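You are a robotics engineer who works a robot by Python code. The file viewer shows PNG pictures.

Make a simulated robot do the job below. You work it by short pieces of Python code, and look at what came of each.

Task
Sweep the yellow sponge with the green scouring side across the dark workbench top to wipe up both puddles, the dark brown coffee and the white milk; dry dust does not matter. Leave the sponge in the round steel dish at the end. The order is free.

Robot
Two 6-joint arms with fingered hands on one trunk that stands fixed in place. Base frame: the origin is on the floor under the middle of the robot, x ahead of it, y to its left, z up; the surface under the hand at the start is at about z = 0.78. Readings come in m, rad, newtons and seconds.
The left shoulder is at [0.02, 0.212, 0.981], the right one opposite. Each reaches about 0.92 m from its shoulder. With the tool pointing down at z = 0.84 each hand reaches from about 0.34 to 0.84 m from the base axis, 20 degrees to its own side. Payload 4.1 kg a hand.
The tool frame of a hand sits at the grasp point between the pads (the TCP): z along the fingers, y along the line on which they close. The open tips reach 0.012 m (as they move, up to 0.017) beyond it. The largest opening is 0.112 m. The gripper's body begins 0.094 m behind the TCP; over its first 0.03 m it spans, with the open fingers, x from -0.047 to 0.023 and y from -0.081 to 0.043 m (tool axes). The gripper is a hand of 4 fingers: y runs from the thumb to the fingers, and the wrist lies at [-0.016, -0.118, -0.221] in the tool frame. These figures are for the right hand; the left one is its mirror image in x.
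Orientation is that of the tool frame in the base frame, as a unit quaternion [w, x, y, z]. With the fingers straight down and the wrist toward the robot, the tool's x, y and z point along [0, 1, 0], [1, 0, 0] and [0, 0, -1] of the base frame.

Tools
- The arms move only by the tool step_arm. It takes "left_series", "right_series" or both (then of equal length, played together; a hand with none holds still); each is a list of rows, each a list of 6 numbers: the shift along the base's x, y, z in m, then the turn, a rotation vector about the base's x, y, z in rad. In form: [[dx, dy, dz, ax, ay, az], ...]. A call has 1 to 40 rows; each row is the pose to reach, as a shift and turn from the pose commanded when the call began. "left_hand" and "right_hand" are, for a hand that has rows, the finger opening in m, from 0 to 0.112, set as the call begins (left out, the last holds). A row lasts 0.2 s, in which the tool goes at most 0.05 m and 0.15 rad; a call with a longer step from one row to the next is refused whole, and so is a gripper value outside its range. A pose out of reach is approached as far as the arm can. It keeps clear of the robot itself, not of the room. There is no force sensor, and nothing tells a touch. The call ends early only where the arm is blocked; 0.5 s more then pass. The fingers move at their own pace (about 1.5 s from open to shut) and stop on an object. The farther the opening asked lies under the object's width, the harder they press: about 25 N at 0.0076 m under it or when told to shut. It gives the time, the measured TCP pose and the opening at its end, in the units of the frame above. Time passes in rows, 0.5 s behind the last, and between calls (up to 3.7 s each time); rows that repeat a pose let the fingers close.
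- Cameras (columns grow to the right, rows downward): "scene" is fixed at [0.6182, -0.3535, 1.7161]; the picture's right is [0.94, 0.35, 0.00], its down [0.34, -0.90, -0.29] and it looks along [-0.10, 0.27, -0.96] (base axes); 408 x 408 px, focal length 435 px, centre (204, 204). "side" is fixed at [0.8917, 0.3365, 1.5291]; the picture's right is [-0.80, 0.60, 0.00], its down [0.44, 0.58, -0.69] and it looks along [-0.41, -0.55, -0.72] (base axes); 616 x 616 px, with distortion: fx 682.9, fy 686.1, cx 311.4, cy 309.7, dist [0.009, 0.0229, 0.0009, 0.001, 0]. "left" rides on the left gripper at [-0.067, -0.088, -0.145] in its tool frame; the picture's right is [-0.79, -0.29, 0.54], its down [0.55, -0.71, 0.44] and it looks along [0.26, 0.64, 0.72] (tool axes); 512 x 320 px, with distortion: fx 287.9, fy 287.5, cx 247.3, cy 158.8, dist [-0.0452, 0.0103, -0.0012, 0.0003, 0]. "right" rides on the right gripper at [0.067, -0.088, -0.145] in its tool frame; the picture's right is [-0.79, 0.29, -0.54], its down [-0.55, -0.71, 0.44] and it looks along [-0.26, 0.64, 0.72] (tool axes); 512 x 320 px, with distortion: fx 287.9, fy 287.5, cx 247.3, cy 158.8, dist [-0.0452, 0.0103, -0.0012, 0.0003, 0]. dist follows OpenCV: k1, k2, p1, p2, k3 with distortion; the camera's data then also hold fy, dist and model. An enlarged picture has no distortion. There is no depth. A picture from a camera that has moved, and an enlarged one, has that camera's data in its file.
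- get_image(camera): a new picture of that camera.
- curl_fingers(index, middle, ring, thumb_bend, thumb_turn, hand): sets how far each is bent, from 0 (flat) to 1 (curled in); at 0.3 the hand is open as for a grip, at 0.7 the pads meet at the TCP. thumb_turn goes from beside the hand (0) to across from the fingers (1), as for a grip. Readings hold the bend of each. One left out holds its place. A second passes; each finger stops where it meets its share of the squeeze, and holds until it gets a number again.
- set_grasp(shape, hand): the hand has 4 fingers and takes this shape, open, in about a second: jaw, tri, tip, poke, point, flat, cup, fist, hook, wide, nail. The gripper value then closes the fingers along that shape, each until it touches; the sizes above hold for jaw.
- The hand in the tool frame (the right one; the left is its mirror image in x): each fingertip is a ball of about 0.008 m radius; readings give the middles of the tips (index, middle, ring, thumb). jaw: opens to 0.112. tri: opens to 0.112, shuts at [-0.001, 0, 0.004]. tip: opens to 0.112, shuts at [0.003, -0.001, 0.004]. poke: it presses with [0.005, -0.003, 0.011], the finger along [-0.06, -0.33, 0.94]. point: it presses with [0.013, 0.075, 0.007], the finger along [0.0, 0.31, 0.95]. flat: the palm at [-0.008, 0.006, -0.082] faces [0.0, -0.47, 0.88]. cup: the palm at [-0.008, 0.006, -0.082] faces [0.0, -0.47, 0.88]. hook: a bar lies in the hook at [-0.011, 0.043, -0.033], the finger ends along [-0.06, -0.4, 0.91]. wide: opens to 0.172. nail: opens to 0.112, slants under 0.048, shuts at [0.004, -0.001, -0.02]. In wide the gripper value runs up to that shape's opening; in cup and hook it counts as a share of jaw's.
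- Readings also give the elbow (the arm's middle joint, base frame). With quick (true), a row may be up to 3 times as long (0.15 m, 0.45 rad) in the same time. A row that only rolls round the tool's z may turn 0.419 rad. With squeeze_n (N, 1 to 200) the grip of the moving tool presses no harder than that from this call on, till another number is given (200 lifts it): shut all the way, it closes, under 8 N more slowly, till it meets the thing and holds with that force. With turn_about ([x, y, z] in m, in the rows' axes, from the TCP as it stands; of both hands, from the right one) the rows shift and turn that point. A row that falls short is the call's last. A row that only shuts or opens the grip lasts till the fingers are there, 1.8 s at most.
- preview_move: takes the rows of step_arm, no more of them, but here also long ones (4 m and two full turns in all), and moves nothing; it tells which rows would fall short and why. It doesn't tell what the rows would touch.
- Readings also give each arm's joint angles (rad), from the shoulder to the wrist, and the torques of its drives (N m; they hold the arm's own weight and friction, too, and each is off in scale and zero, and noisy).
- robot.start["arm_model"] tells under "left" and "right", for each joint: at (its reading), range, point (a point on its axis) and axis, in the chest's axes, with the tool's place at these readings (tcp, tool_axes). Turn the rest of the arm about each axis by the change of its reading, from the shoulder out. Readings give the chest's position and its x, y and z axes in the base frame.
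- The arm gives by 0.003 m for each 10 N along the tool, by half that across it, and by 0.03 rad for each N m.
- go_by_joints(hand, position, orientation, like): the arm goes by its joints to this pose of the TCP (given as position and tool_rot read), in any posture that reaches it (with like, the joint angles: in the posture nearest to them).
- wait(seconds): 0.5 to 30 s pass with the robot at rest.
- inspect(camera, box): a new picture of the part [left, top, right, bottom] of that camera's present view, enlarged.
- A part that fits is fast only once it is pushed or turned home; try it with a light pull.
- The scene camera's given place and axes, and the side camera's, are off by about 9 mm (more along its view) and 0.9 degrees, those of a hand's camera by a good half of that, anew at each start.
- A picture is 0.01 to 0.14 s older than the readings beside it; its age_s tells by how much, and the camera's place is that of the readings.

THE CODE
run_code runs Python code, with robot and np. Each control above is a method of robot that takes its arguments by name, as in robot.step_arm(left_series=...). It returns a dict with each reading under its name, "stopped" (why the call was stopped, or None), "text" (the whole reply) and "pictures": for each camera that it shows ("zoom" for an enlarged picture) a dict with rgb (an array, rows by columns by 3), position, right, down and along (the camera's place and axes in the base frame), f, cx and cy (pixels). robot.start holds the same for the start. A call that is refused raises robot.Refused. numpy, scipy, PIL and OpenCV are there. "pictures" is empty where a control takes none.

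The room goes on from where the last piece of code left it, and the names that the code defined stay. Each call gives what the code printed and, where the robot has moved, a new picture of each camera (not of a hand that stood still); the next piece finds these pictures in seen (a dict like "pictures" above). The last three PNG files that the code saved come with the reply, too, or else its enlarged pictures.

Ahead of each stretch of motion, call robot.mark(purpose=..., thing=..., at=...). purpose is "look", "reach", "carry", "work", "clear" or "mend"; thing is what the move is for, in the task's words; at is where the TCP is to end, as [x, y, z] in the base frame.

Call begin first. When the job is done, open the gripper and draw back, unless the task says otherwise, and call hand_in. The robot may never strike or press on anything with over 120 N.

Request:
begin()

```text
The code runs in /workdir/runs/start0.
time: 0.0
left_position: [0.456, 0.0764, 1.0983]
left_tool_rot: [0.0, 0.77, 0.638, -0.001]
left_grip_width: 0.1117
left_shape: jaw
left_bend: [0.3, 0.3, 0.3, 0.3, 0.97]
left_fingertips: [[-0.0124, 0.0627, 0.004], [0.0107, 0.0643, 0.0039], [0.0336, 0.0641, -0.0004], [0.0004, -0.0639, 0.0023]]
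left_joint angles: [-0.684, 0.175, 0.0, 1.939, -0.796, 0.784, 0.894]
left_joint torques: [-3.54, -6.52, 0.84, -6.51, -1.27, -0.55, -0.02]
left_elbow: [0.1001, 0.2767, 1.3429]
right_position: [0.5225, -0.3215, 1.0943]
right_tool_rot: [0.0, 0.77, 0.638, 0.0]
right_grip_width: 0.1114
right_shape: jaw
right_bend: [0.3, 0.3, 0.3, 0.3, 0.97]
right_fingertips: [[0.0118, 0.0638, 0.0035], [-0.0111, 0.064, 0.0047], [-0.0343, 0.0642, 0.0004], [-0.0002, -0.0645, 0.0019]]
right_joint angles: [-0.166, 0.147, 0.0, 1.74, -0.742, 0.773, 0.653]
right_joint torques: [-3.82, -10.08, 0.7, -5.95, -1.27, -0.87, -0.22]
right_elbow: [0.1083, -0.3237, 1.3284]
chest position: [-0.0009, -0.0008, 0.9809]
chest axes: [[1.0, 0.0, 0.0], [0.0, 1.0, 0.0], [0.0, 0.0, 1.0]]
at 0 s; pictures: scene, right, left, side
```

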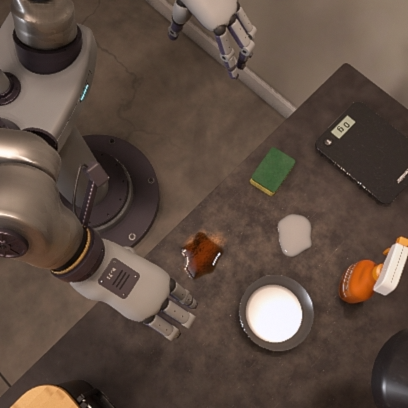

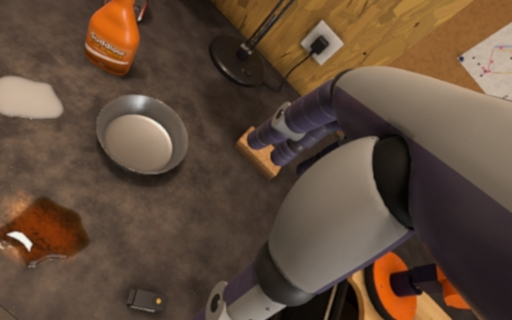

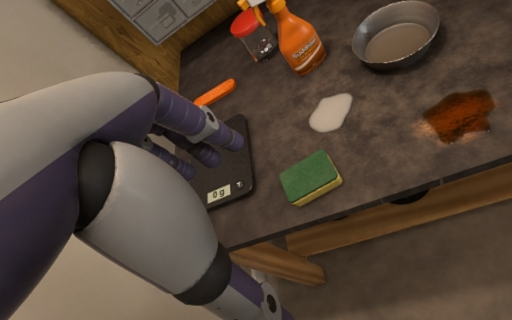

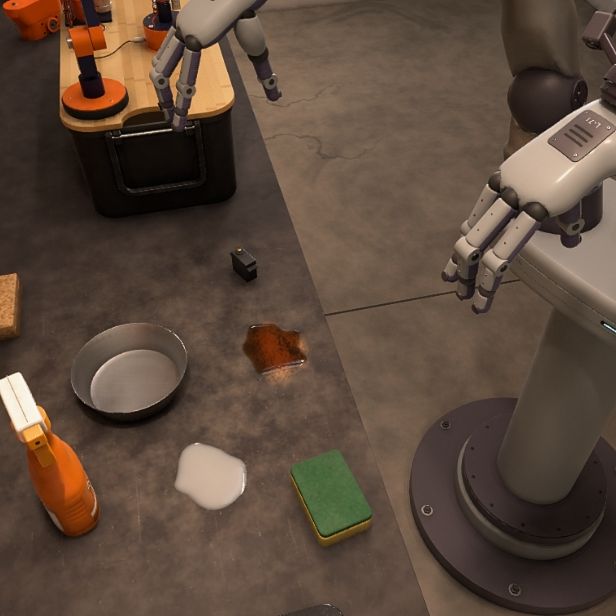

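```python
import json
print(robot.start.keys())
for k,p in robot.start['pictures'].items():
    print(k,{a:(b if a!='rgb' else b.shape) for a,b in p.items()})
print(robot.start['arm_model'])
r=robot.inspect(camera='side',box=[270,430,400,560])
r2=robot.inspect(camera='scene',box=[230,130,320,220])
print({a:(b if a!='rgb' else b.shape) for a,b in r['pictures']['zoom'].items()})
```

```text
dict_keys(['stopped', 'text', 'time', 'left_position', 'left_tool_rot', 'left_grip_width', 'left_shape', 'left_bend', 'left_fingertips', 'left_joint angles', 'left_joint torques', 'left_elbow', 'right_position', 'right_tool_rot', 'right_grip_width', 'right_shape', 'right_bend', 'right_fingertips', 'right_joint angles', 'right_joint torques', 'right_elbow', 'chest position', 'chest axes', 'pictures', 'arm_model'])
scene {'position': array([ 0.6182, -0.3535,  1.7161]), 'right': array([0.9367, 0.3501, 0.    ]), 'down': array([ 0.3352, -0.897 , -0.2882]), 'along': array([-0.1009,  0.2699, -0.9576]), 'f': 434.8, 'cx': 204.0, 'cy': 204.0, 'age_s': 0.123, 'rgb': (408, 408, 3)}
right {'position': array([ 0.4476, -0.2367,  1.2393]), 'right': array([ 0.1352, -0.832 ,  0.5381]), 'down': array([-0.8008, -0.4115, -0.4351]), 'along': array([ 0.5834, -0.3721, -0.7219]), 'f': 287.9, 'cx': 247.3, 'cy': 158.8, 'fy': 287.5, 'dist': array([-0.0452,  0.0103, -0.0012,  0.0003,  0.    ]), 'model': 'radial', 'age_s': 0.043, 'rgb': (320, 512, 3)}
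left {'position': array([0.3571, 0.0265, 1.2435]), 'right': array([-0.4292, -0.7248, -0.5389]), 'down': array([-0.5946,  0.6758, -0.4354]), 'along': array([ 0.6798,  0.1337, -0.721 ]), 'f': 287.9, 'cx': 247.3, 'cy': 158.8, 'fy': 287.5, 'dist': array([-0.0452,  0.0103, -0.0012,  0.0003,  0.    ]), 'model': 'radial', 'age_s': 0.041, 'rgb': (320, 512, 3)}
side {'position': array([0.8917, 0.3365, 1.5291]), 'right': array([-0.7992,  0.601 ,  0.    ]), 'down': array([ 0.4356,  0.5792, -0.6891]), 'along': array([-0.4142, -0.5507, -0.7247]), 'f': 682.9, 'cx': 311.4, 'cy': 309.7, 'fy': 686.1, 'dist': array([0.009 , 0.0229, 0.0009, 0.001 , 0.    ]), 'model': 'radial', 'age_s': 0.105, 'rgb': (616, 616, 3)}
{'left': {'at': [-0.68417, 0.17471, 0.0, 1.93871, -0.79535, 0.78383, 0.89326], 'range': [[-2.25147, 2.25147], [-1.46608, 2.05949], [0.0, 0.0], [0.03491, 2.56563], [-2.86234, 2.86234], [-2.00713, 2.00713], [-3.00197, 3.00197]], 'point': [[0.02, 0.1566, -0.1514], [0.02, 0.2119, 0.0], [0.035, 0.2381, 0.1075], [0.0978, 0.2758, 0.3602], [0.172, 0.2137, 0.3666], [0.3443, 0.1142, 0.3387], [0.3856, 0.1063, 0.2828]], 'axis': [[0.0, 0.3429, 0.9394], [0.6321, 0.7279, -0.2657], [0.0, 0.0, 0.0], [0.6321, 0.7279, -0.2657], [-0.6636, 0.6855, 0.2995], [0.7282, 0.5003, 0.4684], [-0.5909, 0.1122, 0.7989]], 'slides': [False, False, False, False, False, False, False], 'tcp': [0.4572, 0.0759, 0.1173], 'tool_axes': [[0.1861, 0.9825, -0.0003], [0.9826, -0.1861, -0.0004], [-0.0005, -0.0002, -1.0]]}, 'right': {'at': [-0.1665, 0.14643, 0.0, 1.74097, -0.74176, 0.77248, 0.6531], 'range': [[-2.25147, 2.25147], [-1.46608, 2.05949], [0.0, 0.0], [0.03491, 2.56563], [-2.86234, 2.86234], [-2.00713, 2.00713], [-3.00197, 3.00197]], 'point': [[0.02, -0.1566, -0.1514], [0.02, -0.2119, 0.0], [0.0361, -0.2473, 0.1047],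 [0.109, -0.3223, 0.3461], [0.2044, -0.3095, 0.3577], [0.4039, -0.3154, 0.3351], [0.4453, -0.3232, 0.2792]], 'axis': [[0.0, 0.3429, -0.9394], [-0.1657, 0.9264, 0.3382], [0.0, 0.0, 0.0], [-0.1657, 0.9264, 0.3382], [0.9372, 0.2547, -0.2384], [-0.3296, 0.8704, -0.3657], [0.5914, -0.1116, -0.7987]], 'slides': [False, False, False, False, False, False, False], 'tcp': [0.5231, -0.3211, 0.1137], 'tool_axes': [[0.1855, 0.9826, 0.0], [0.9827, -0.1855, 0.0], [0.0, 0.0, -1.0]]}}
{'position': array([0.8917, 0.3365, 1.5291]), 'right': array([-0.7992,  0.601 ,  0.    ]), 'down': array([ 0.4356,  0.5792, -0.6891]), 'along': array([-0.4142, -0.5507, -0.7247]), 'f': 3240.4, 'cx': 196.3, 'cy': -565.5, 'age_s': 0.105, 'rgb': (616, 616, 3)}
at 0 s; pictures: 002_zoom.png, 003_zoom.png
```

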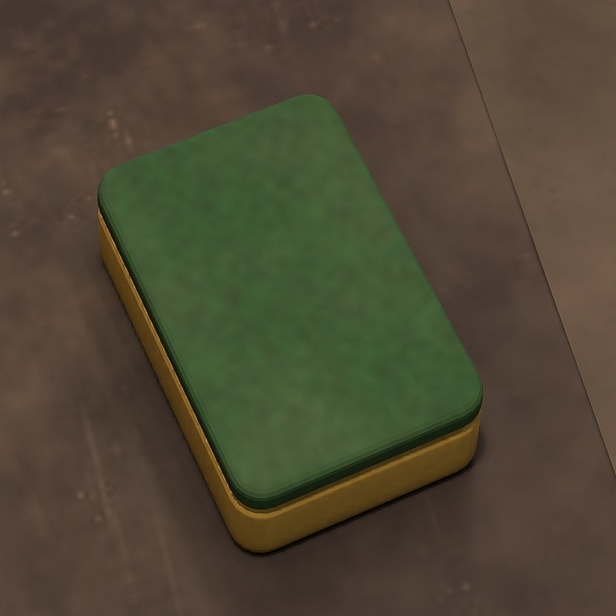

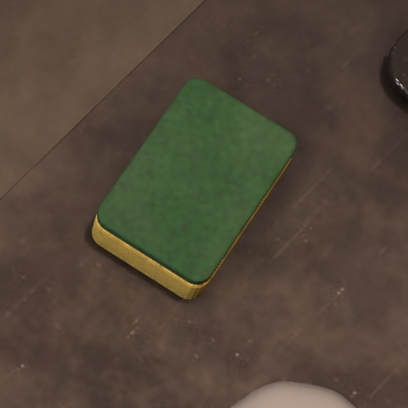

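```python
import cv2
from PIL import Image
S=robot.start['pictures']
zs=r['pictures']['zoom']; zc=r2['pictures']['zoom']
def ray(p,u,v):
    fx=p['f']; fy=p.get('fy',fx)
    if 'dist' in p:
        K=np.array([[fx,0,p['cx']],[0,fy,p['cy']],[0,0,1.]])
        x,y=cv2.undistortPoints(np.array([[[u,v]]],float),K,np.array(p['dist'])).ravel()
    else:
        x=(u-p['cx'])/fx; y=(v-p['cy'])/fy
    d=x*np.array(p['right'])+y*np.array(p['down'])+np.array(p['along'])
    return np.array(p['position']),d/np.linalg.norm(d)
def onz(p,u,v,z):
    o,d=ray(p,u,v); return o+d*(z-o[2])/d[2]
def proj(p,X):
    X=np.array(X,float)-p['position']
    x,y,z=X@p['right'],X@p['down'],X@p['along']
    x/=z;y/=z
    if 'dist' in p:
        k1,k2,p1,p2,k3=p['dist']; r2=x*x+y*y; s=1+k1*r2+k2*r2*r2+k3*r2**3
        x,y=x*s+2*p1*x*y+p2*(r2+2*x*x), y*s+p1*(r2+2*y*y)+2*p2*x*y
    return np.array([p['f']*x+p['cx'],p.get('fy',p['f'])*y+p['cy']])
def tri(obs):
    A=np.zeros((3,3));b=np.zeros(3);R=[]
    for p,u,v in obs:
        o,d=ray(p,u,v);M=np.eye(3)-np.outer(d,d);A+=M;b+=M@o;R.append((o,M))
    X=np.linalg.solve(A,b)
    return X,[round(float(np.linalg.norm(M@(X-o))),4) for o,M in R]
np.set_printoptions(precision=4,suppress=True)
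zl=robot.inspect(camera='left',box=[260,135,360,220])['pictures']['zoom']
z2=robot.inspect(camera='side',box=[50,290,330,570])['pictures']['zoom']
z3=robot.inspect(camera='scene',box=[165,190,335,360])['pictures']['zoom']
```

```text
at 0 s; pictures: 004_zoom.png, 005_zoom.png, 006_zoom.png
```

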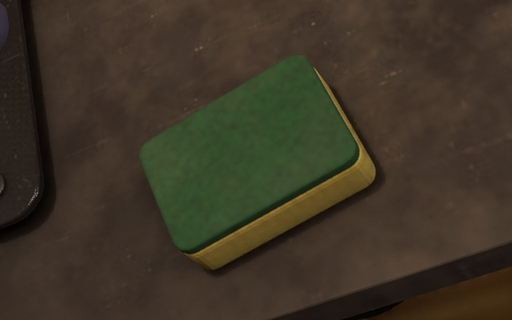

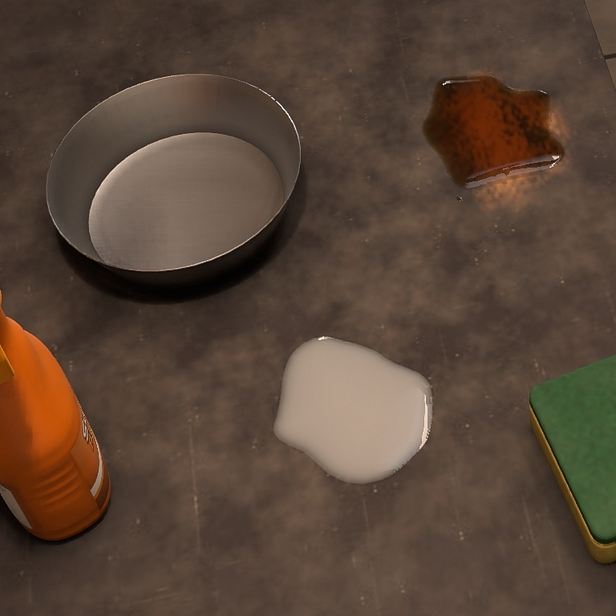

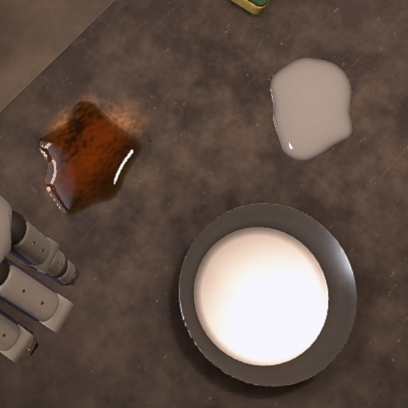

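```python
cs={'A':[(93,168),(202,287),(303,50)],'B':[(320,87),(92,221),(364,157)],'C':[(490,407),(195,73),(181,256)],'D':[(245,512),(302,139),(135,149)]}
P={}
for k,v in cs.items():
    X,e=tri([(zs,*v[0]),(zc,*v[1]),(zl,*v[2])]);P[k]=X;print(k,X,e)
    print('   ',tri([(zs,*v[0]),(zc,*v[1])]),tri([(zs,*v[0]),(zl,*v[2])]),tri([(zc,*v[1]),(zl,*v[2])]))
    print('   z.81',onz(zs,*v[0],.81),onz(zc,*v[1],.81),onz(zl,*v[2],.81))
print(np.mean(list(P.values()),0),[np.linalg.norm(P[a]-P[b]) for a,b in ['AB','BC','CD','DA']])
print('milk',onz(z2,355,410,.78),onz(z3,311,107,.78),onz(S['left'],330,112,.78), tri([(z2,355,410),(z3,311,107),(S['left'],330,112)]))
print('coffee',onz(z2,492,130,.78),onz(z3,88,157,.78),onz(S['left'],460,115,.78),onz(S['right'],40,232,.78),tri([(z2,492,130),(z3,88,157),(S['left'],460,115),(S['right'],40,232)]))
print('dish rim',tri([(z2,174,172),(z3,268,294),(S['left'],396,33),(S['right'],142,134)]))
print('dish bottom',tri([(z2,187,210),(z3,261,296)]))
```

```text
A [ 0.6574 -0.0189  0.8117] [0.0024, 0.003, 0.0038]
    (array([ 0.6573, -0.0211,  0.8125]), [0.0018, 0.0018]) (array([ 0.656 , -0.0169,  0.8151]), [0.0022, 0.0022]) (array([ 0.6604, -0.0173,  0.8047]), [0.002, 0.002])
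   z.81 [ 0.6548 -0.0218  0.81  ] [ 0.6591 -0.021   0.81  ] [ 0.6583 -0.0153  0.81  ]
B [ 0.5961 -0.004   0.8087] [0.0029, 0.0035, 0.0043]
    (array([ 0.5965, -0.0065,  0.8101]), [0.0021, 0.0021]) (array([ 0.5947, -0.0019,  0.8125]), [0.0027, 0.0027]) (array([ 0.5992, -0.0017,  0.7991]), [0.0019, 0.0019])
   z.81 [ 0.5944 -0.0059  0.81  ] [ 0.5983 -0.0075  0.81  ] [0.5947 0.0003 0.81  ]
C [0.6189 0.0885 0.8092] [0.0023, 0.0036, 0.0032]
    (array([0.6191, 0.0866, 0.8095]), [0.0025, 0.0025]) (array([0.6173, 0.0899, 0.8124]), [0.0015, 0.0015]) (array([0.6222, 0.0913, 0.8009]), [0.0018, 0.0018])
   z.81 [0.617  0.0876 0.81  ] [0.6213 0.0851 0.81  ] [0.6179 0.0916 0.81  ]
D [0.681  0.0738 0.8093] [0.0016, 0.0035, 0.0036]
    (array([0.6805, 0.0718, 0.8074]), [0.0017, 0.0017]) (array([0.68  , 0.0758, 0.8131]), [0.0014, 0.0014]) (array([0.6836, 0.0754, 0.8044]), [0.003, 0.003])
   z.81 [0.6796 0.0733 0.81  ] [0.6818 0.0698 0.81  ] [0.6815 0.0773 0.81  ]
[0.6384 0.0348 0.8097] [np.float64(0.06310495657193672), np.float64(0.09527360002236503), np.float64(0.06381683425084896), np.float64(0.09572588357663708)]
milk [ 0.7308 -0.0819  0.78  ] [ 0.731  -0.0857  0.78  ] [ 0.733  -0.0804  0.78  ] (array([ 0.7317, -0.0827,  0.7791]), [0.0011, 0.0027, 0.0028])
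coffee [ 0.5527 -0.2043  0.78  ] [ 0.5556 -0.2006  0.78  ] [ 0.5528 -0.2002  0.78  ] [ 0.5496 -0.1865  0.78  ] (array([ 0.5526, -0.1965,  0.7851]), [0.0045, 0.0059, 0.0023, 0.0103])
dish rim (array([ 0.739 , -0.2599,  0.817 ]), [0.006, 0.0025, 0.004, 0.009])
dish bottom (array([ 0.7408, -0.2628,  0.7818]), [0.0014, 0.0014])
at 0 s; pictures: none, as the robot has not moved
```

```python
def projN(p,X):
    X=X-p['position']
    x,y,z=X@p['right'],X@p['down'],X@p['along']
    x=x/z;y=y/z
    if 'dist' in p:
        k1,k2,p1,p2,k3=p['dist']; r2=x*x+y*y; s=1+k1*r2+k2*r2*r2+k3*r2**3
        x,y=x*s+2*p1*x*y+p2*(r2+2*x*x), y*s+p1*(r2+2*y*y)+2*p2*x*y
    return p['f']*x+p['cx'],p.get('fy',p['f'])*y+p['cy']
def topdown(p,z=0.78,xr=(0.4,1.0),yr=(-0.45,0.3),res=0.001,grid=True):
    xs=np.arange(xr[1],xr[0],-res); ys=np.arange(yr[1],yr[0],-res)
    XX,YY=np.meshgrid(xs,ys,indexing='ij')
    u,v=projN(p,np.stack([XX,YY,np.full_like(XX,z)],-1))
    im=cv2.remap(np.ascontiguousarray(p['rgb']).astype(np.uint8),u.astype(np.float32),v.astype(np.float32),cv2.INTER_CUBIC)
    if grid:
        for x in np.arange(np.ceil(xr[0]/.05)*.05,xr[1],.05):
            i=int(round((xr[1]-x)/res)); cv2.line(im,(0,i),(im.shape[1],i),(90,140,160),1); cv2.putText(im,'%.2f'%x,(2,i-2),0,.4,(255,255,0),1)
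        for y in np.arange(np.ceil(yr[0]/.05)*.05,yr[1],.05):
            j=int(round((yr[1]-y)/res)); cv2.line(im,(j,0),(j,im.shape[0]),(90,140,160),1); cv2.putText(im,'%.2f'%y,(j+2,12),0,.4,(255,255,0),1)
    return im
for k in ['scene','side','left']:
    Image.fromarray(topdown(S[k])).save(f'td_{k}.png')
```

```text
at 0 s; pictures: td_scene.png, td_side.png, td_left.png
```

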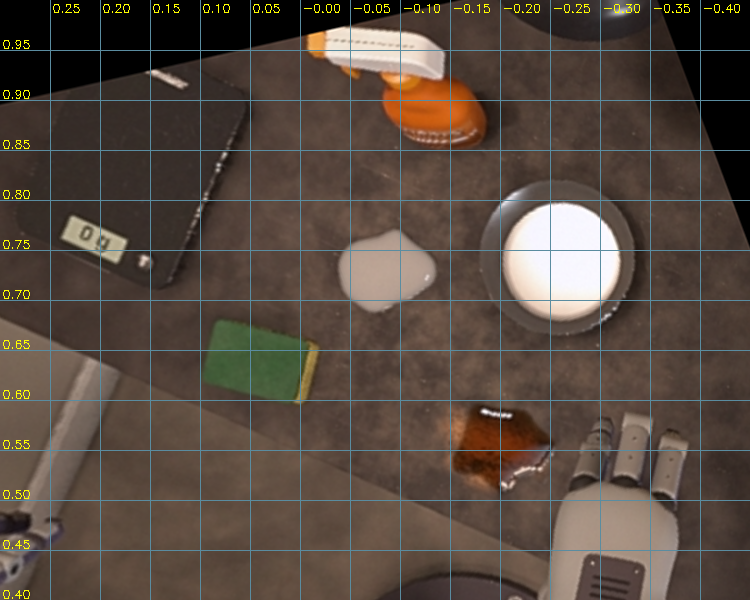

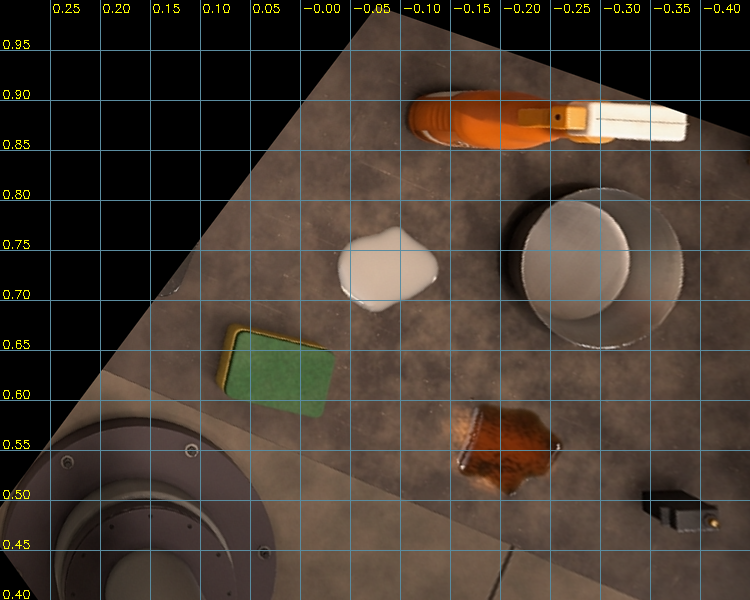

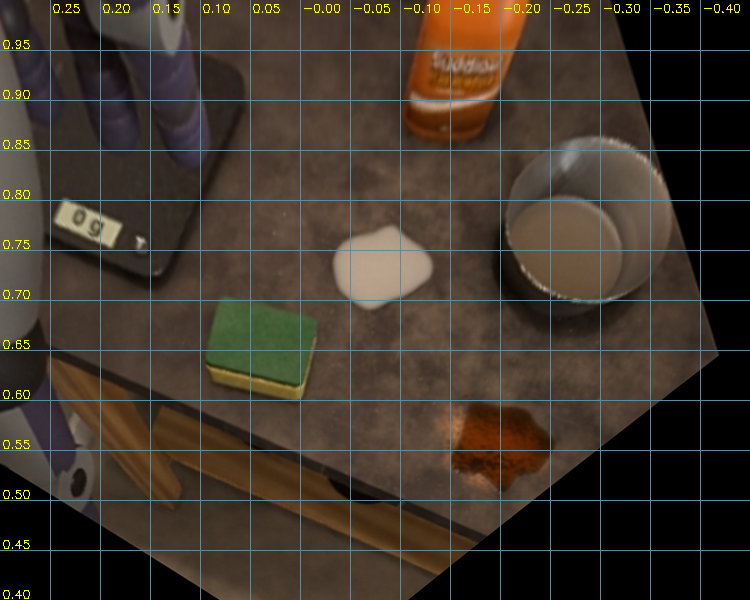

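```python
from scipy.spatial.transform import Rotation as Rot
def q2R(q): return Rot.from_quat([q[1],q[2],q[3],q[0]])
def Rdown(yaw):
    c,s=np.cos(yaw),np.sin(yaw)
    return Rot.from_matrix(np.array([[-s,c,0],[c,s,0],[0,0,-1.]]).T)
cmd={h:[np.array(robot.start[h+'_position']),q2R(robot.start[h+'_tool_rot'])] for h in ['left','right']}
def rows(h,poses):
    p0,R0=cmd[h]
    return [list(map(float,np.r_[np.array(p)-p0,(R*R0.inv()).as_rotvec()])) for p,R in poses]
def ease(n):
    t=np.arange(1,n+1)/n
    return 0.5-0.5*np.cos(np.pi*t)
def slerp(R0,R1,s): return Rot.from_rotvec((R1*R0.inv()).as_rotvec()*s)*R0
def bez(pts,s):
    pts=[np.array(p,float) for p in pts]
    while len(pts)>1: pts=[a+(b-a)*s for a,b in zip(pts[:-1],pts[1:])]
    return pts[0]
def curve(h,ctrl,R1,n):
    p0,R0=cmd[h]
    ss=np.linspace(0,1,400); C=np.array([bez([p0]+list(ctrl),s) for s in ss])
    L=np.r_[0,np.cumsum(np.linalg.norm(np.diff(C,axis=0),axis=1))]
    out=[]
    for e in ease(n):
        p=np.array([np.interp(e*L[-1],L,C[:,i]) for i in range(3)])
        out.append((p,slerp(R0,R1,e)))
    return out
def show(o,h='right'):
    print('stopped',o['stopped'],'t',o['time'])
    for k in ['position','tool_rot','grip_width','bend','fingertips','joint angles','joint torques','elbow']: print(' ',k,o.get(h+'_'+k))
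def go(right=None,left=None,**kw):
    a={}
    if right is not None: a['right_series']=rows('right',right)
    if left is not None: a['left_series']=rows('left',left)
    o=robot.step_arm(**a,**kw)
    if right is not None: cmd['right']=[np.array(right[-1][0]),right[-1][1]]
    if left is not None: cmd['left']=[np.array(left[-1][0]),left[-1][1]]
    return o
yawS=np.radians(-13.8); RS=Rdown(yawS)
print(Rdown(0).as_matrix(), cmd['right'][1].as_matrix())
pre=np.array([0.6396,0.0397,0.872])
Rp=curve('right',[(0.60,-0.06,1.03),(0.6396,0.0397,0.96),pre],RS,17)
Lp=curve('left',[cmd['left'][0]+[-0.02,0.19,0.0]],Rot.from_rotvec([0,0,-0.2])*cmd['left'][1],9); Lp+= [Lp[-1]]*8
print(np.max(np.linalg.norm(np.diff([p for p,_ in Rp],axis=0),axis=1)))
print(robot.preview_move(right_series=rows('right',Rp),left_series=rows('left',Lp))['text'])
way=[(pre,RS),((0.6396,0.0397,0.805),RS),((0.78,-0.06,0.80),RS),((0.78,-0.11,0.80),RS),((0.52,-0.2,0.80),RS),((0.74,-0.26,0.88),RS),((0.74,-0.26,0.805),RS)]
print(robot.preview_move(right_series=rows('right',way),left_series=rows('left',[Lp[-1]]*len(way)))['text'])
```

```text
[[ 0.  1.  0.]
 [ 1.  0.  0.]
 [ 0.  0. -1.]] [[ 0.1859  0.9826  0.    ]
 [ 0.9826 -0.1859  0.    ]
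 [ 0.      0.     -1.    ]]
0.043027849031905284
every row is in reach
left fingertips at the last pose, as now bent (base frame): [[0.491, 0.231, 1.094], [0.501, 0.252, 1.094], [0.509, 0.273, 1.098], [0.378, 0.29, 1.096]]
right fingertips at the last pose, as now bent (base frame): [[0.704, 0.037, 0.868], [0.7, 0.014, 0.868], [0.694, -0.008, 0.872], [0.578, 0.055, 0.87]]
every row is in reach
left fingertips at the last pose, as now bent (base frame): [[0.491, 0.231, 1.094], [0.501, 0.252, 1.094], [0.509, 0.273, 1.098], [0.378, 0.29, 1.096]]
right fingertips at the last pose, as now bent (base frame): [[0.805, -0.263, 0.801], [0.8, -0.285, 0.801], [0.795, -0.308, 0.805], [0.678, -0.244, 0.803]]
at 0 s; pictures: scene, side
```

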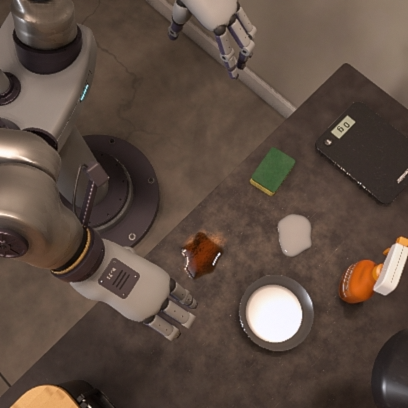

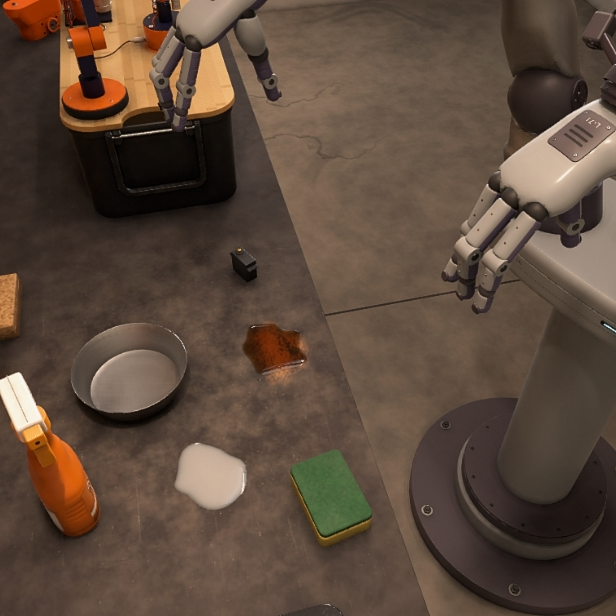

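```python
robot.mark(purpose='reach',thing='yellow sponge',at=[0.6396,0.0397,0.805])
o=go(right=Rp,left=Lp,right_hand=0.095)
show(o); show(o,'left')
```

```text
stopped None t 3.8
  position [0.6407, 0.0393, 0.8728]
  tool_rot [0.0, 0.785, 0.619, -0.002]
  grip_width 0.0959
  bend [0.36, 0.36, 0.36, 0.36, 0.98]
  fingertips [[0.0104, 0.0538, 0.0045], [-0.0105, 0.0551, 0.0049], [-0.0335, 0.0557, 0.0003], [-0.001, -0.0563, 0.0025]]
  joint angles [-0.552, 0.977, 0.0, 1.499, -1.258, 0.756, 1.681]
  joint torques [-6.25, -20.18, 0.72, -5.06, -1.26, -0.08, -0.17]
  elbow [0.2979, -0.1128, 1.2074]
stopped None t 3.8
  position [0.4364, 0.2654, 1.0973]
  tool_rot [0.0, 0.828, 0.56, 0.0]
  grip_width 0.1117
  bend [0.3, 0.3, 0.3, 0.3, 0.97]
  fingertips [[-0.0124, 0.0627, 0.004], [0.0107, 0.0643, 0.0039], [0.0336, 0.0641, -0.0004], [0.0004, -0.0639, 0.0023]]
  joint angles [-0.225, -0.038, 0.0, 1.854, -0.269, 0.775, -0.126]
  joint torques [-2.92, -5.0, 0.85, -6.51, -0.76, -0.8, -0.04]
  elbow [0.0414, 0.3335, 1.3332]
at 4 s; pictures: scene, right, left, side
```

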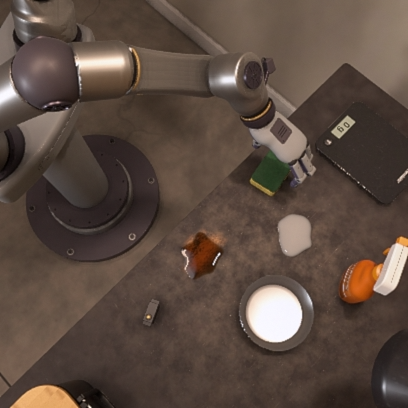

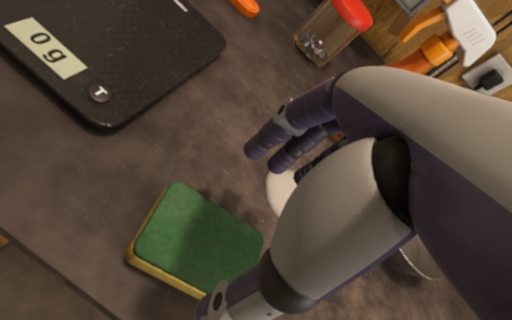

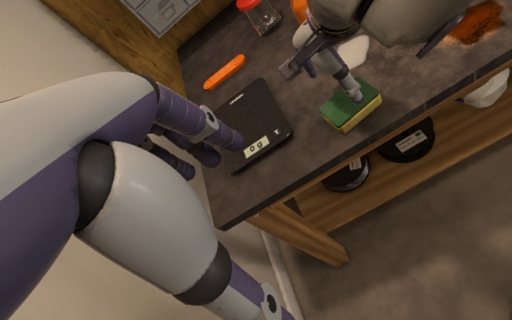

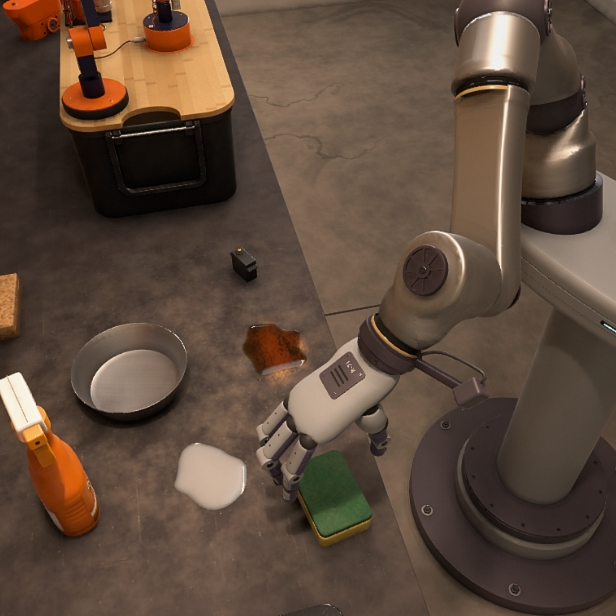

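```python
def tips(o,h='right'):
    return np.array(o[h+'_position'])+q2R(o[h+'_tool_rot']).apply(np.array(o[h+'_fingertips']))
def over(p,pts,name,rad=None):
    im=np.ascontiguousarray(p['rgb']).copy()
    for X in pts:
        u,v=proj(p,X); cv2.circle(im,(int(round(u)),int(round(v))),2,(255,0,0),-1)
    for X in (rad or []):
        u,v=proj(p,X); d=(X-p['position'])@p['along']; cv2.circle(im,(int(round(u)),int(round(v))),int(p['f']*.008/d),(0,255,255),1)
    Image.fromarray(im).save(name)
T=tips(o);print(T)
cor=list(P.values())+[np.r_[v[:2],.78] for v in P.values()]
a=robot.inspect(camera='right',box=[100,160,300,320])['pictures']['zoom']
b=robot.inspect(camera='side',box=[245,400,405,560])['pictures']['zoom']
c=robot.inspect(camera='scene',box=[235,120,325,210])['pictures']['zoom']
over(a,cor,'a.png',list(T));over(b,cor,'b.png',list(T));over(c,cor,'c.png',list(T))
```

```text
[[ 0.6954  0.0369  0.8681]
 [ 0.6918  0.0162  0.8678]
 [ 0.6871 -0.0063  0.8725]
 [ 0.5857  0.0515  0.8704]]
at 4 s; pictures: a.png, b.png, c.png
```

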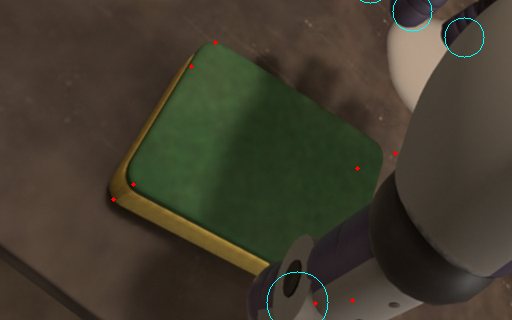

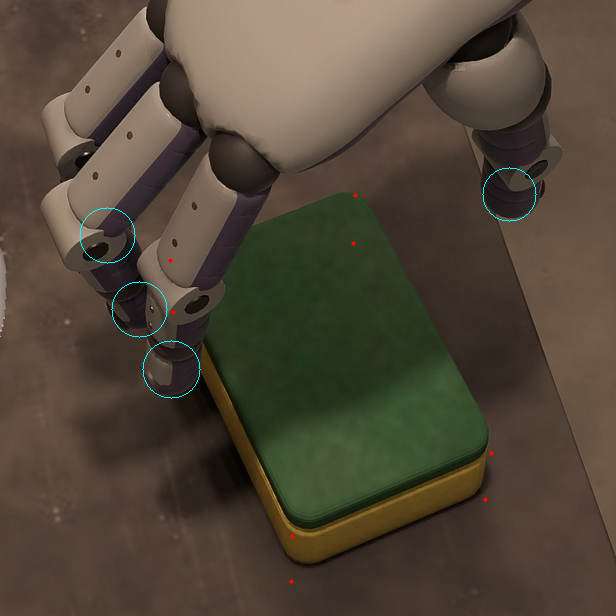

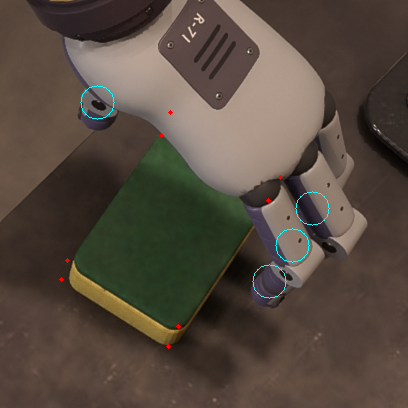

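```python
g=np.array([0.6393,0.0385,0.801])
robot.mark(purpose='reach',thing='yellow sponge',at=list(g))
o=go(right=curve('right',[g],RS,5))
show(o)
o=go(right=[(g,RS)],right_hand=0.05,squeeze_n=25)
show(o); print(tips(o))
b=robot.inspect(camera='side',box=[245,400,405,560])['pictures']['zoom']
c=robot.inspect(camera='left',box=[300,50,420,150])['pictures']['zoom']
```

```text
stopped None t 5.2
  position [0.6386, 0.0394, 0.8012]
  tool_rot [0.0, 0.785, 0.619, -0.002]
  grip_width 0.0959
  bend [0.36, 0.36, 0.36, 0.36, 0.98]
  fingertips [[0.0104, 0.0538, 0.0045], [-0.0105, 0.0551, 0.0049], [-0.0335, 0.0557, 0.0003], [-0.001, -0.0563, 0.0025]]
  joint angles [-0.49, 1.066, 0.0, 1.571, -1.482, 0.689, 1.911]
  joint torques [-6.48, -20.42, 0.87, -4.63, -1.09, 0.14, -0.16]
  elbow [0.3209, -0.1106, 1.1717]
stopped None t 6.5
  position [0.6387, 0.0393, 0.8013]
  tool_rot [0.0, 0.785, 0.619, -0.002]
  grip_width 0.0548
  bend [0.51, 0.51, 0.51, 0.49, 1.0]
  fingertips [[0.009, 0.034, 0.0048], [-0.0113, 0.0353, 0.0052], [-0.0314, 0.0341, 0.0012], [0.0005, -0.0377, 0.0027]]
  joint angles [-0.49, 1.066, 0.0, 1.571, -1.482, 0.689, 1.911]
  joint torques [-6.69, -20.19, 0.85, -4.77, -1.0, 0.21, -0.2]
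  elbow [0.32, -0.1117, 1.1759]
[[0.6738 0.0401 0.7964]
 [0.6704 0.0201 0.796 ]
 [0.6645 0.0008 0.8001]
 [0.6021 0.0486 0.7987]]
at 7 s; pictures: scene, right, side, 017_zoom.png, 018_zoom.png
```

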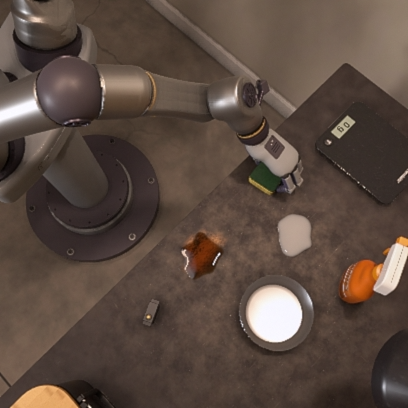

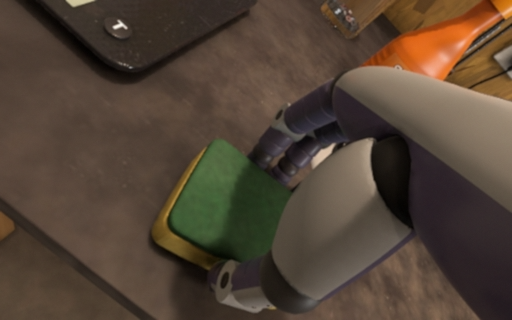

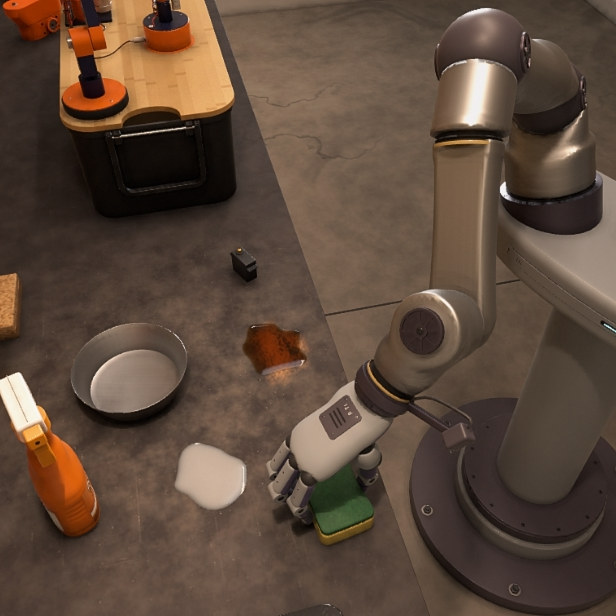

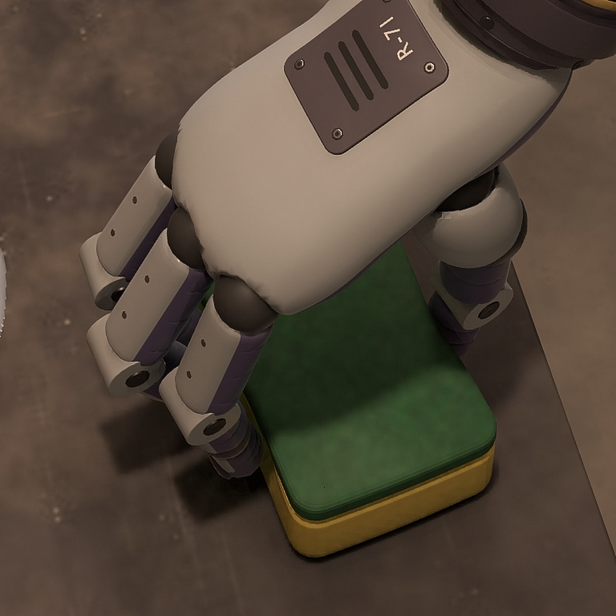

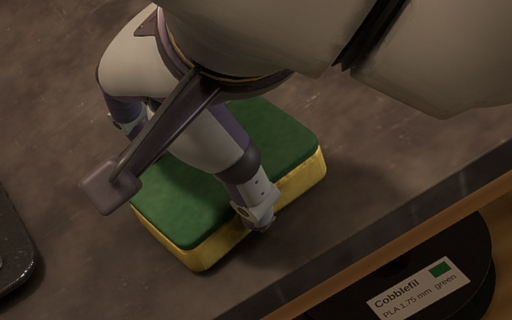

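```python
a=robot.inspect(camera='right',box=[120,120,320,300])['pictures']['zoom']
c2=robot.inspect(camera='scene',box=[235,135,315,215])['pictures']['zoom']
G0=dict(seen)
Image.fromarray(a['rgb']).resize((1024,640),Image.BICUBIC).save('a.png')
Image.fromarray(c2['rgb']).resize((816,816),Image.BICUBIC).save('c.png')
Image.fromarray(c['rgb']).resize((1024,640),Image.BICUBIC).save('b.png')
```

```text
at 7 s; pictures: a.png, c.png, b.png
```

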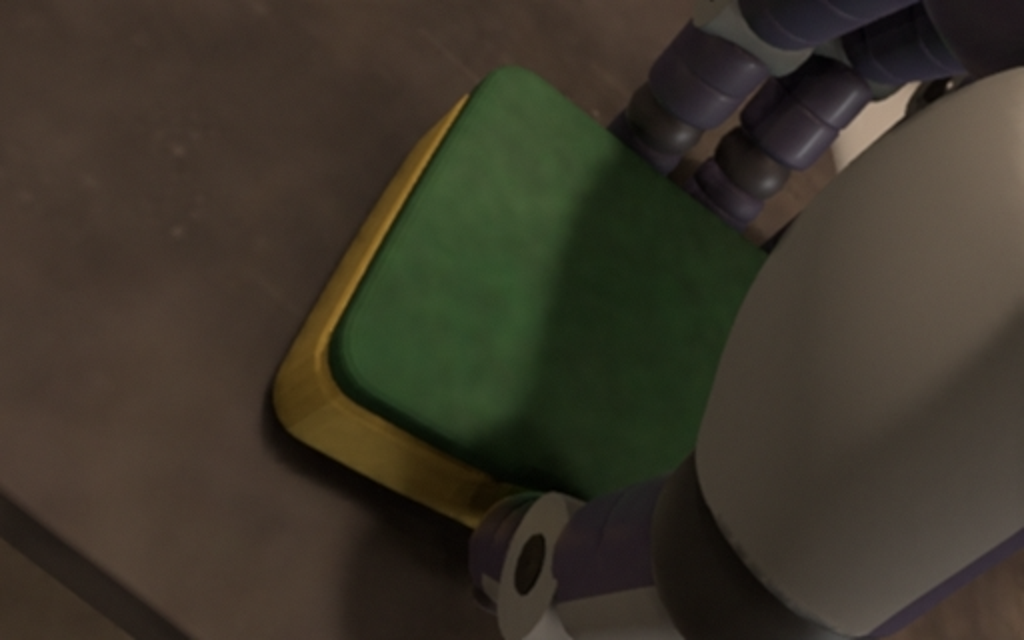

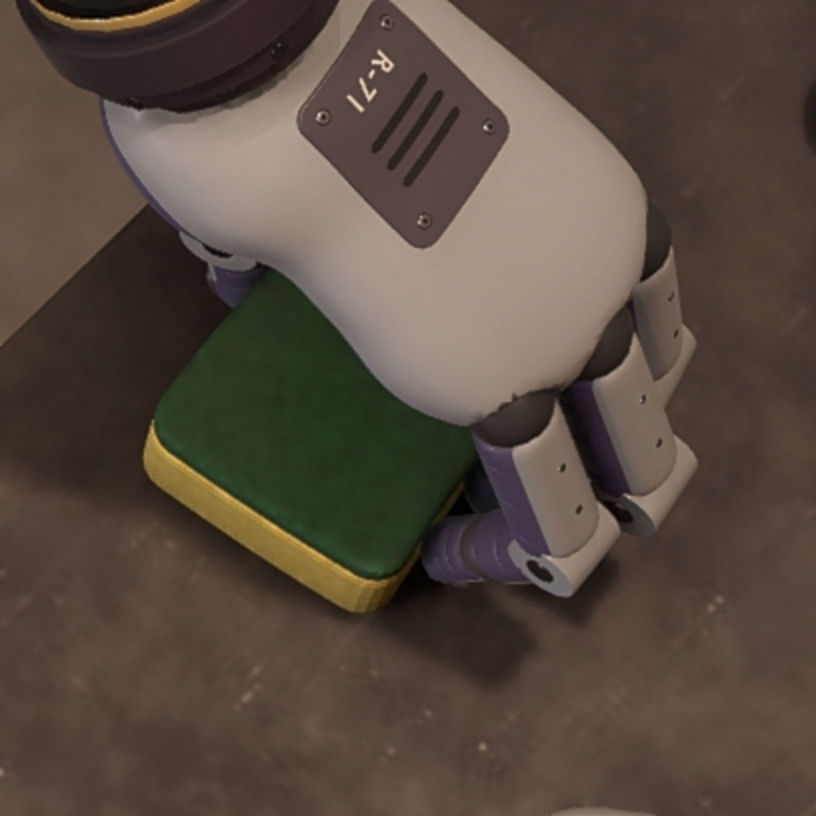

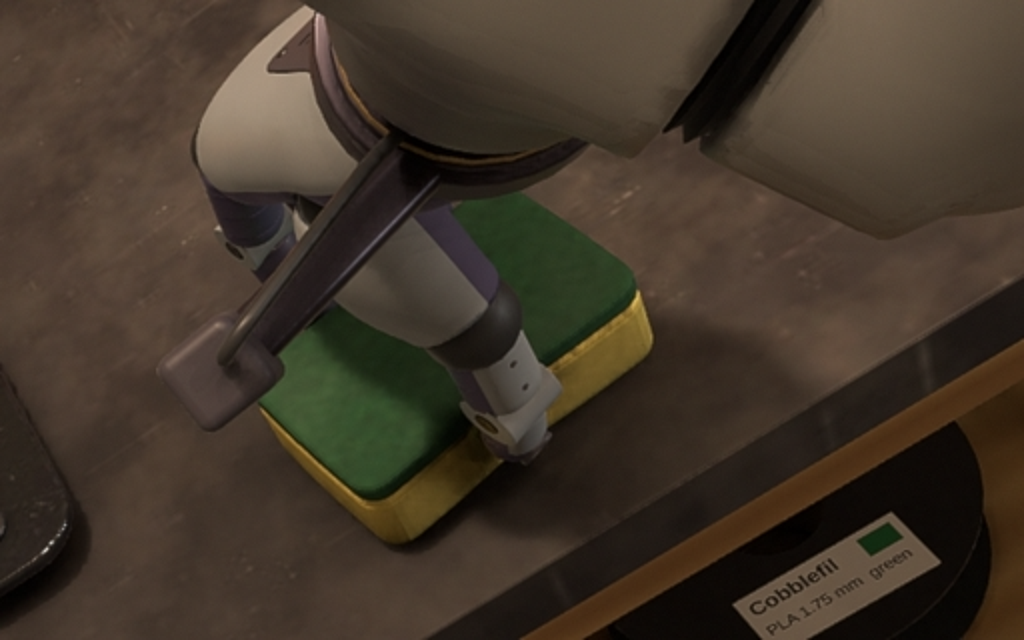

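```python
R0=Rdown(0.0)
zw=0.7975
s0=np.array([0.650,-0.056,zw])
robot.mark(purpose='carry',thing='yellow sponge to the white milk',at=list(s0))
o=go(right=curve('right',[(0.6393,0.0385,0.835),(0.650,-0.056,0.835),s0],R0,8))
show(o); print(tips(o))
a=robot.inspect(camera='right',box=[120,120,320,300])['pictures']['zoom']
b=robot.inspect(camera='side',box=[165,360,345,540])['pictures']['zoom']
```

```text
stopped None t 8.7
  position [0.6492, -0.0569, 0.7987]
  tool_rot [-0.001, 0.707, 0.707, 0.0]
  grip_width 0.0401
  bend [0.56, 0.57, 0.6, 0.52, 1.0]
  fingertips [[0.0079, 0.0264, 0.0049], [-0.0111, 0.0261, 0.005], [-0.0301, 0.0212, 0.0017], [0.0006, -0.0358, 0.0038]]
  joint angles [-0.243, 0.922, 0.0, 1.749, -1.861, 0.443, 1.88]
  joint torques [-5.76, -17.44, 0.81, -4.07, -0.39, 0.23, -0.32]
  elbow [0.327, -0.204, 1.1919]
[[ 0.6756 -0.049   0.7938]
 [ 0.6753 -0.068   0.7936]
 [ 0.6704 -0.087   0.7969]
 [ 0.6134 -0.0563  0.795 ]]
at 9 s; pictures: scene, right, side, 023_zoom.png, 024_zoom.png
```

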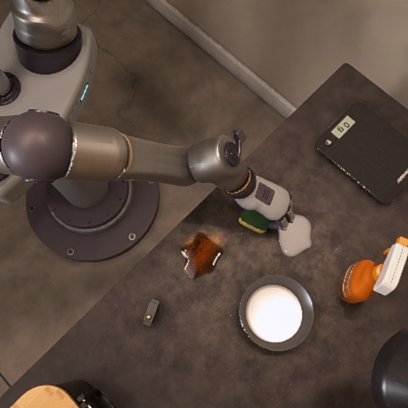

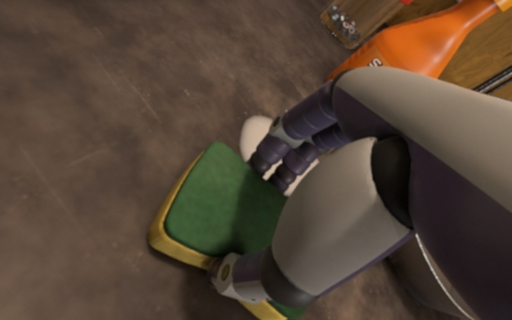

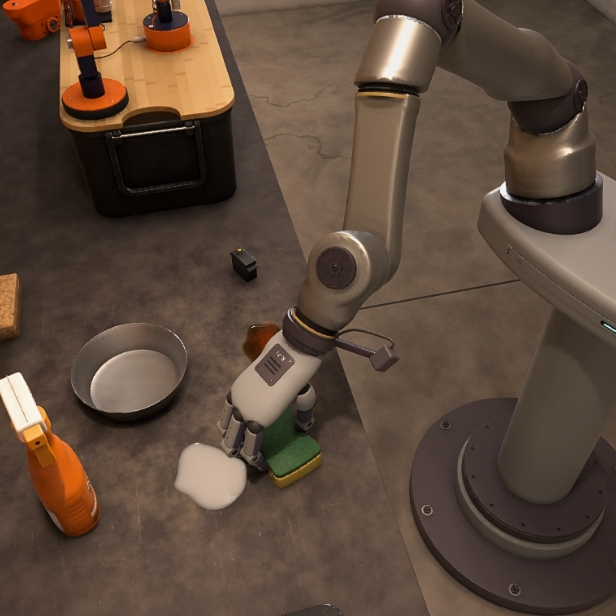

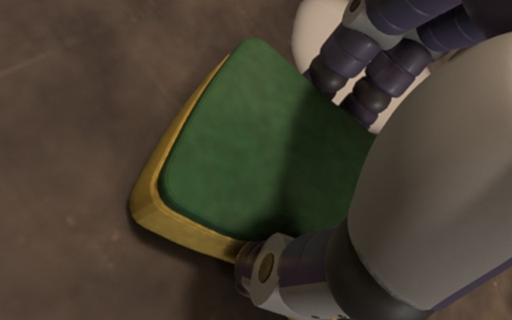

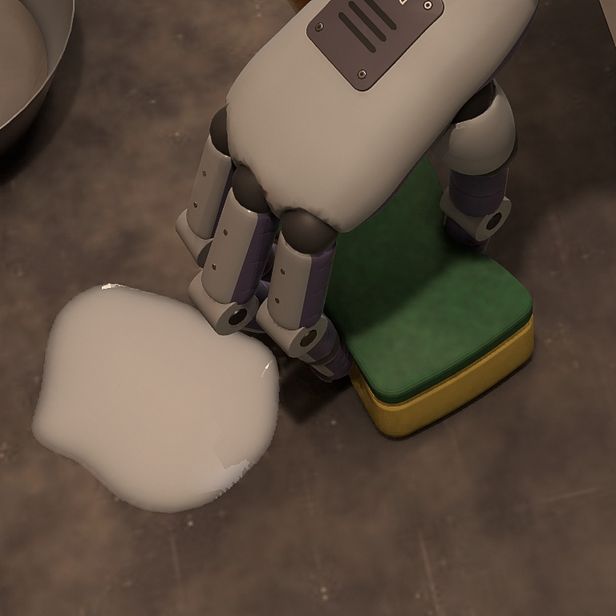

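```python
zw=0.797
s1=np.array([0.772,-0.056,zw])
robot.mark(purpose='work',thing='wipe up the white milk',at=list(s1))
o=go(right=curve('right',[s1],R0,9))
show(o); print(tips(o))
a=robot.inspect(camera='right',box=[100,120,356,320])['pictures']['zoom']
b=robot.inspect(camera='side',box=[110,390,290,570])['pictures']['zoom']
c=robot.inspect(camera='scene',box=[250,180,350,280])['pictures']['zoom']
```

```text
stopped None t 10.8
  position [0.7714, -0.0551, 0.797]
  tool_rot [-0.001, 0.708, 0.707, -0.001]
  grip_width 0.0419
  bend [0.57, 0.57, 0.6, 0.51, 1.0]
  fingertips [[0.0079, 0.0264, 0.0049], [-0.0109, 0.0249, 0.0039], [-0.0301, 0.0212, 0.0017], [0.001, -0.0372, 0.004]]
  joint angles [-0.286, 1.29, 0.0, 0.85, -0.867, 0.602, 0.805]
  joint torques [-7.7, -21.99, 0.69, -4.98, -1.17, -0.79, -0.16]
  elbow [0.3716, -0.137, 1.0826]
[[ 0.7978 -0.0472  0.792 ]
 [ 0.7963 -0.066   0.793 ]
 [ 0.7926 -0.0852  0.7952]
 [ 0.7342 -0.054   0.7931]]
at 11 s; pictures: scene, right, side, 027_zoom.png, 028_zoom.png, 029_zoom.png
```

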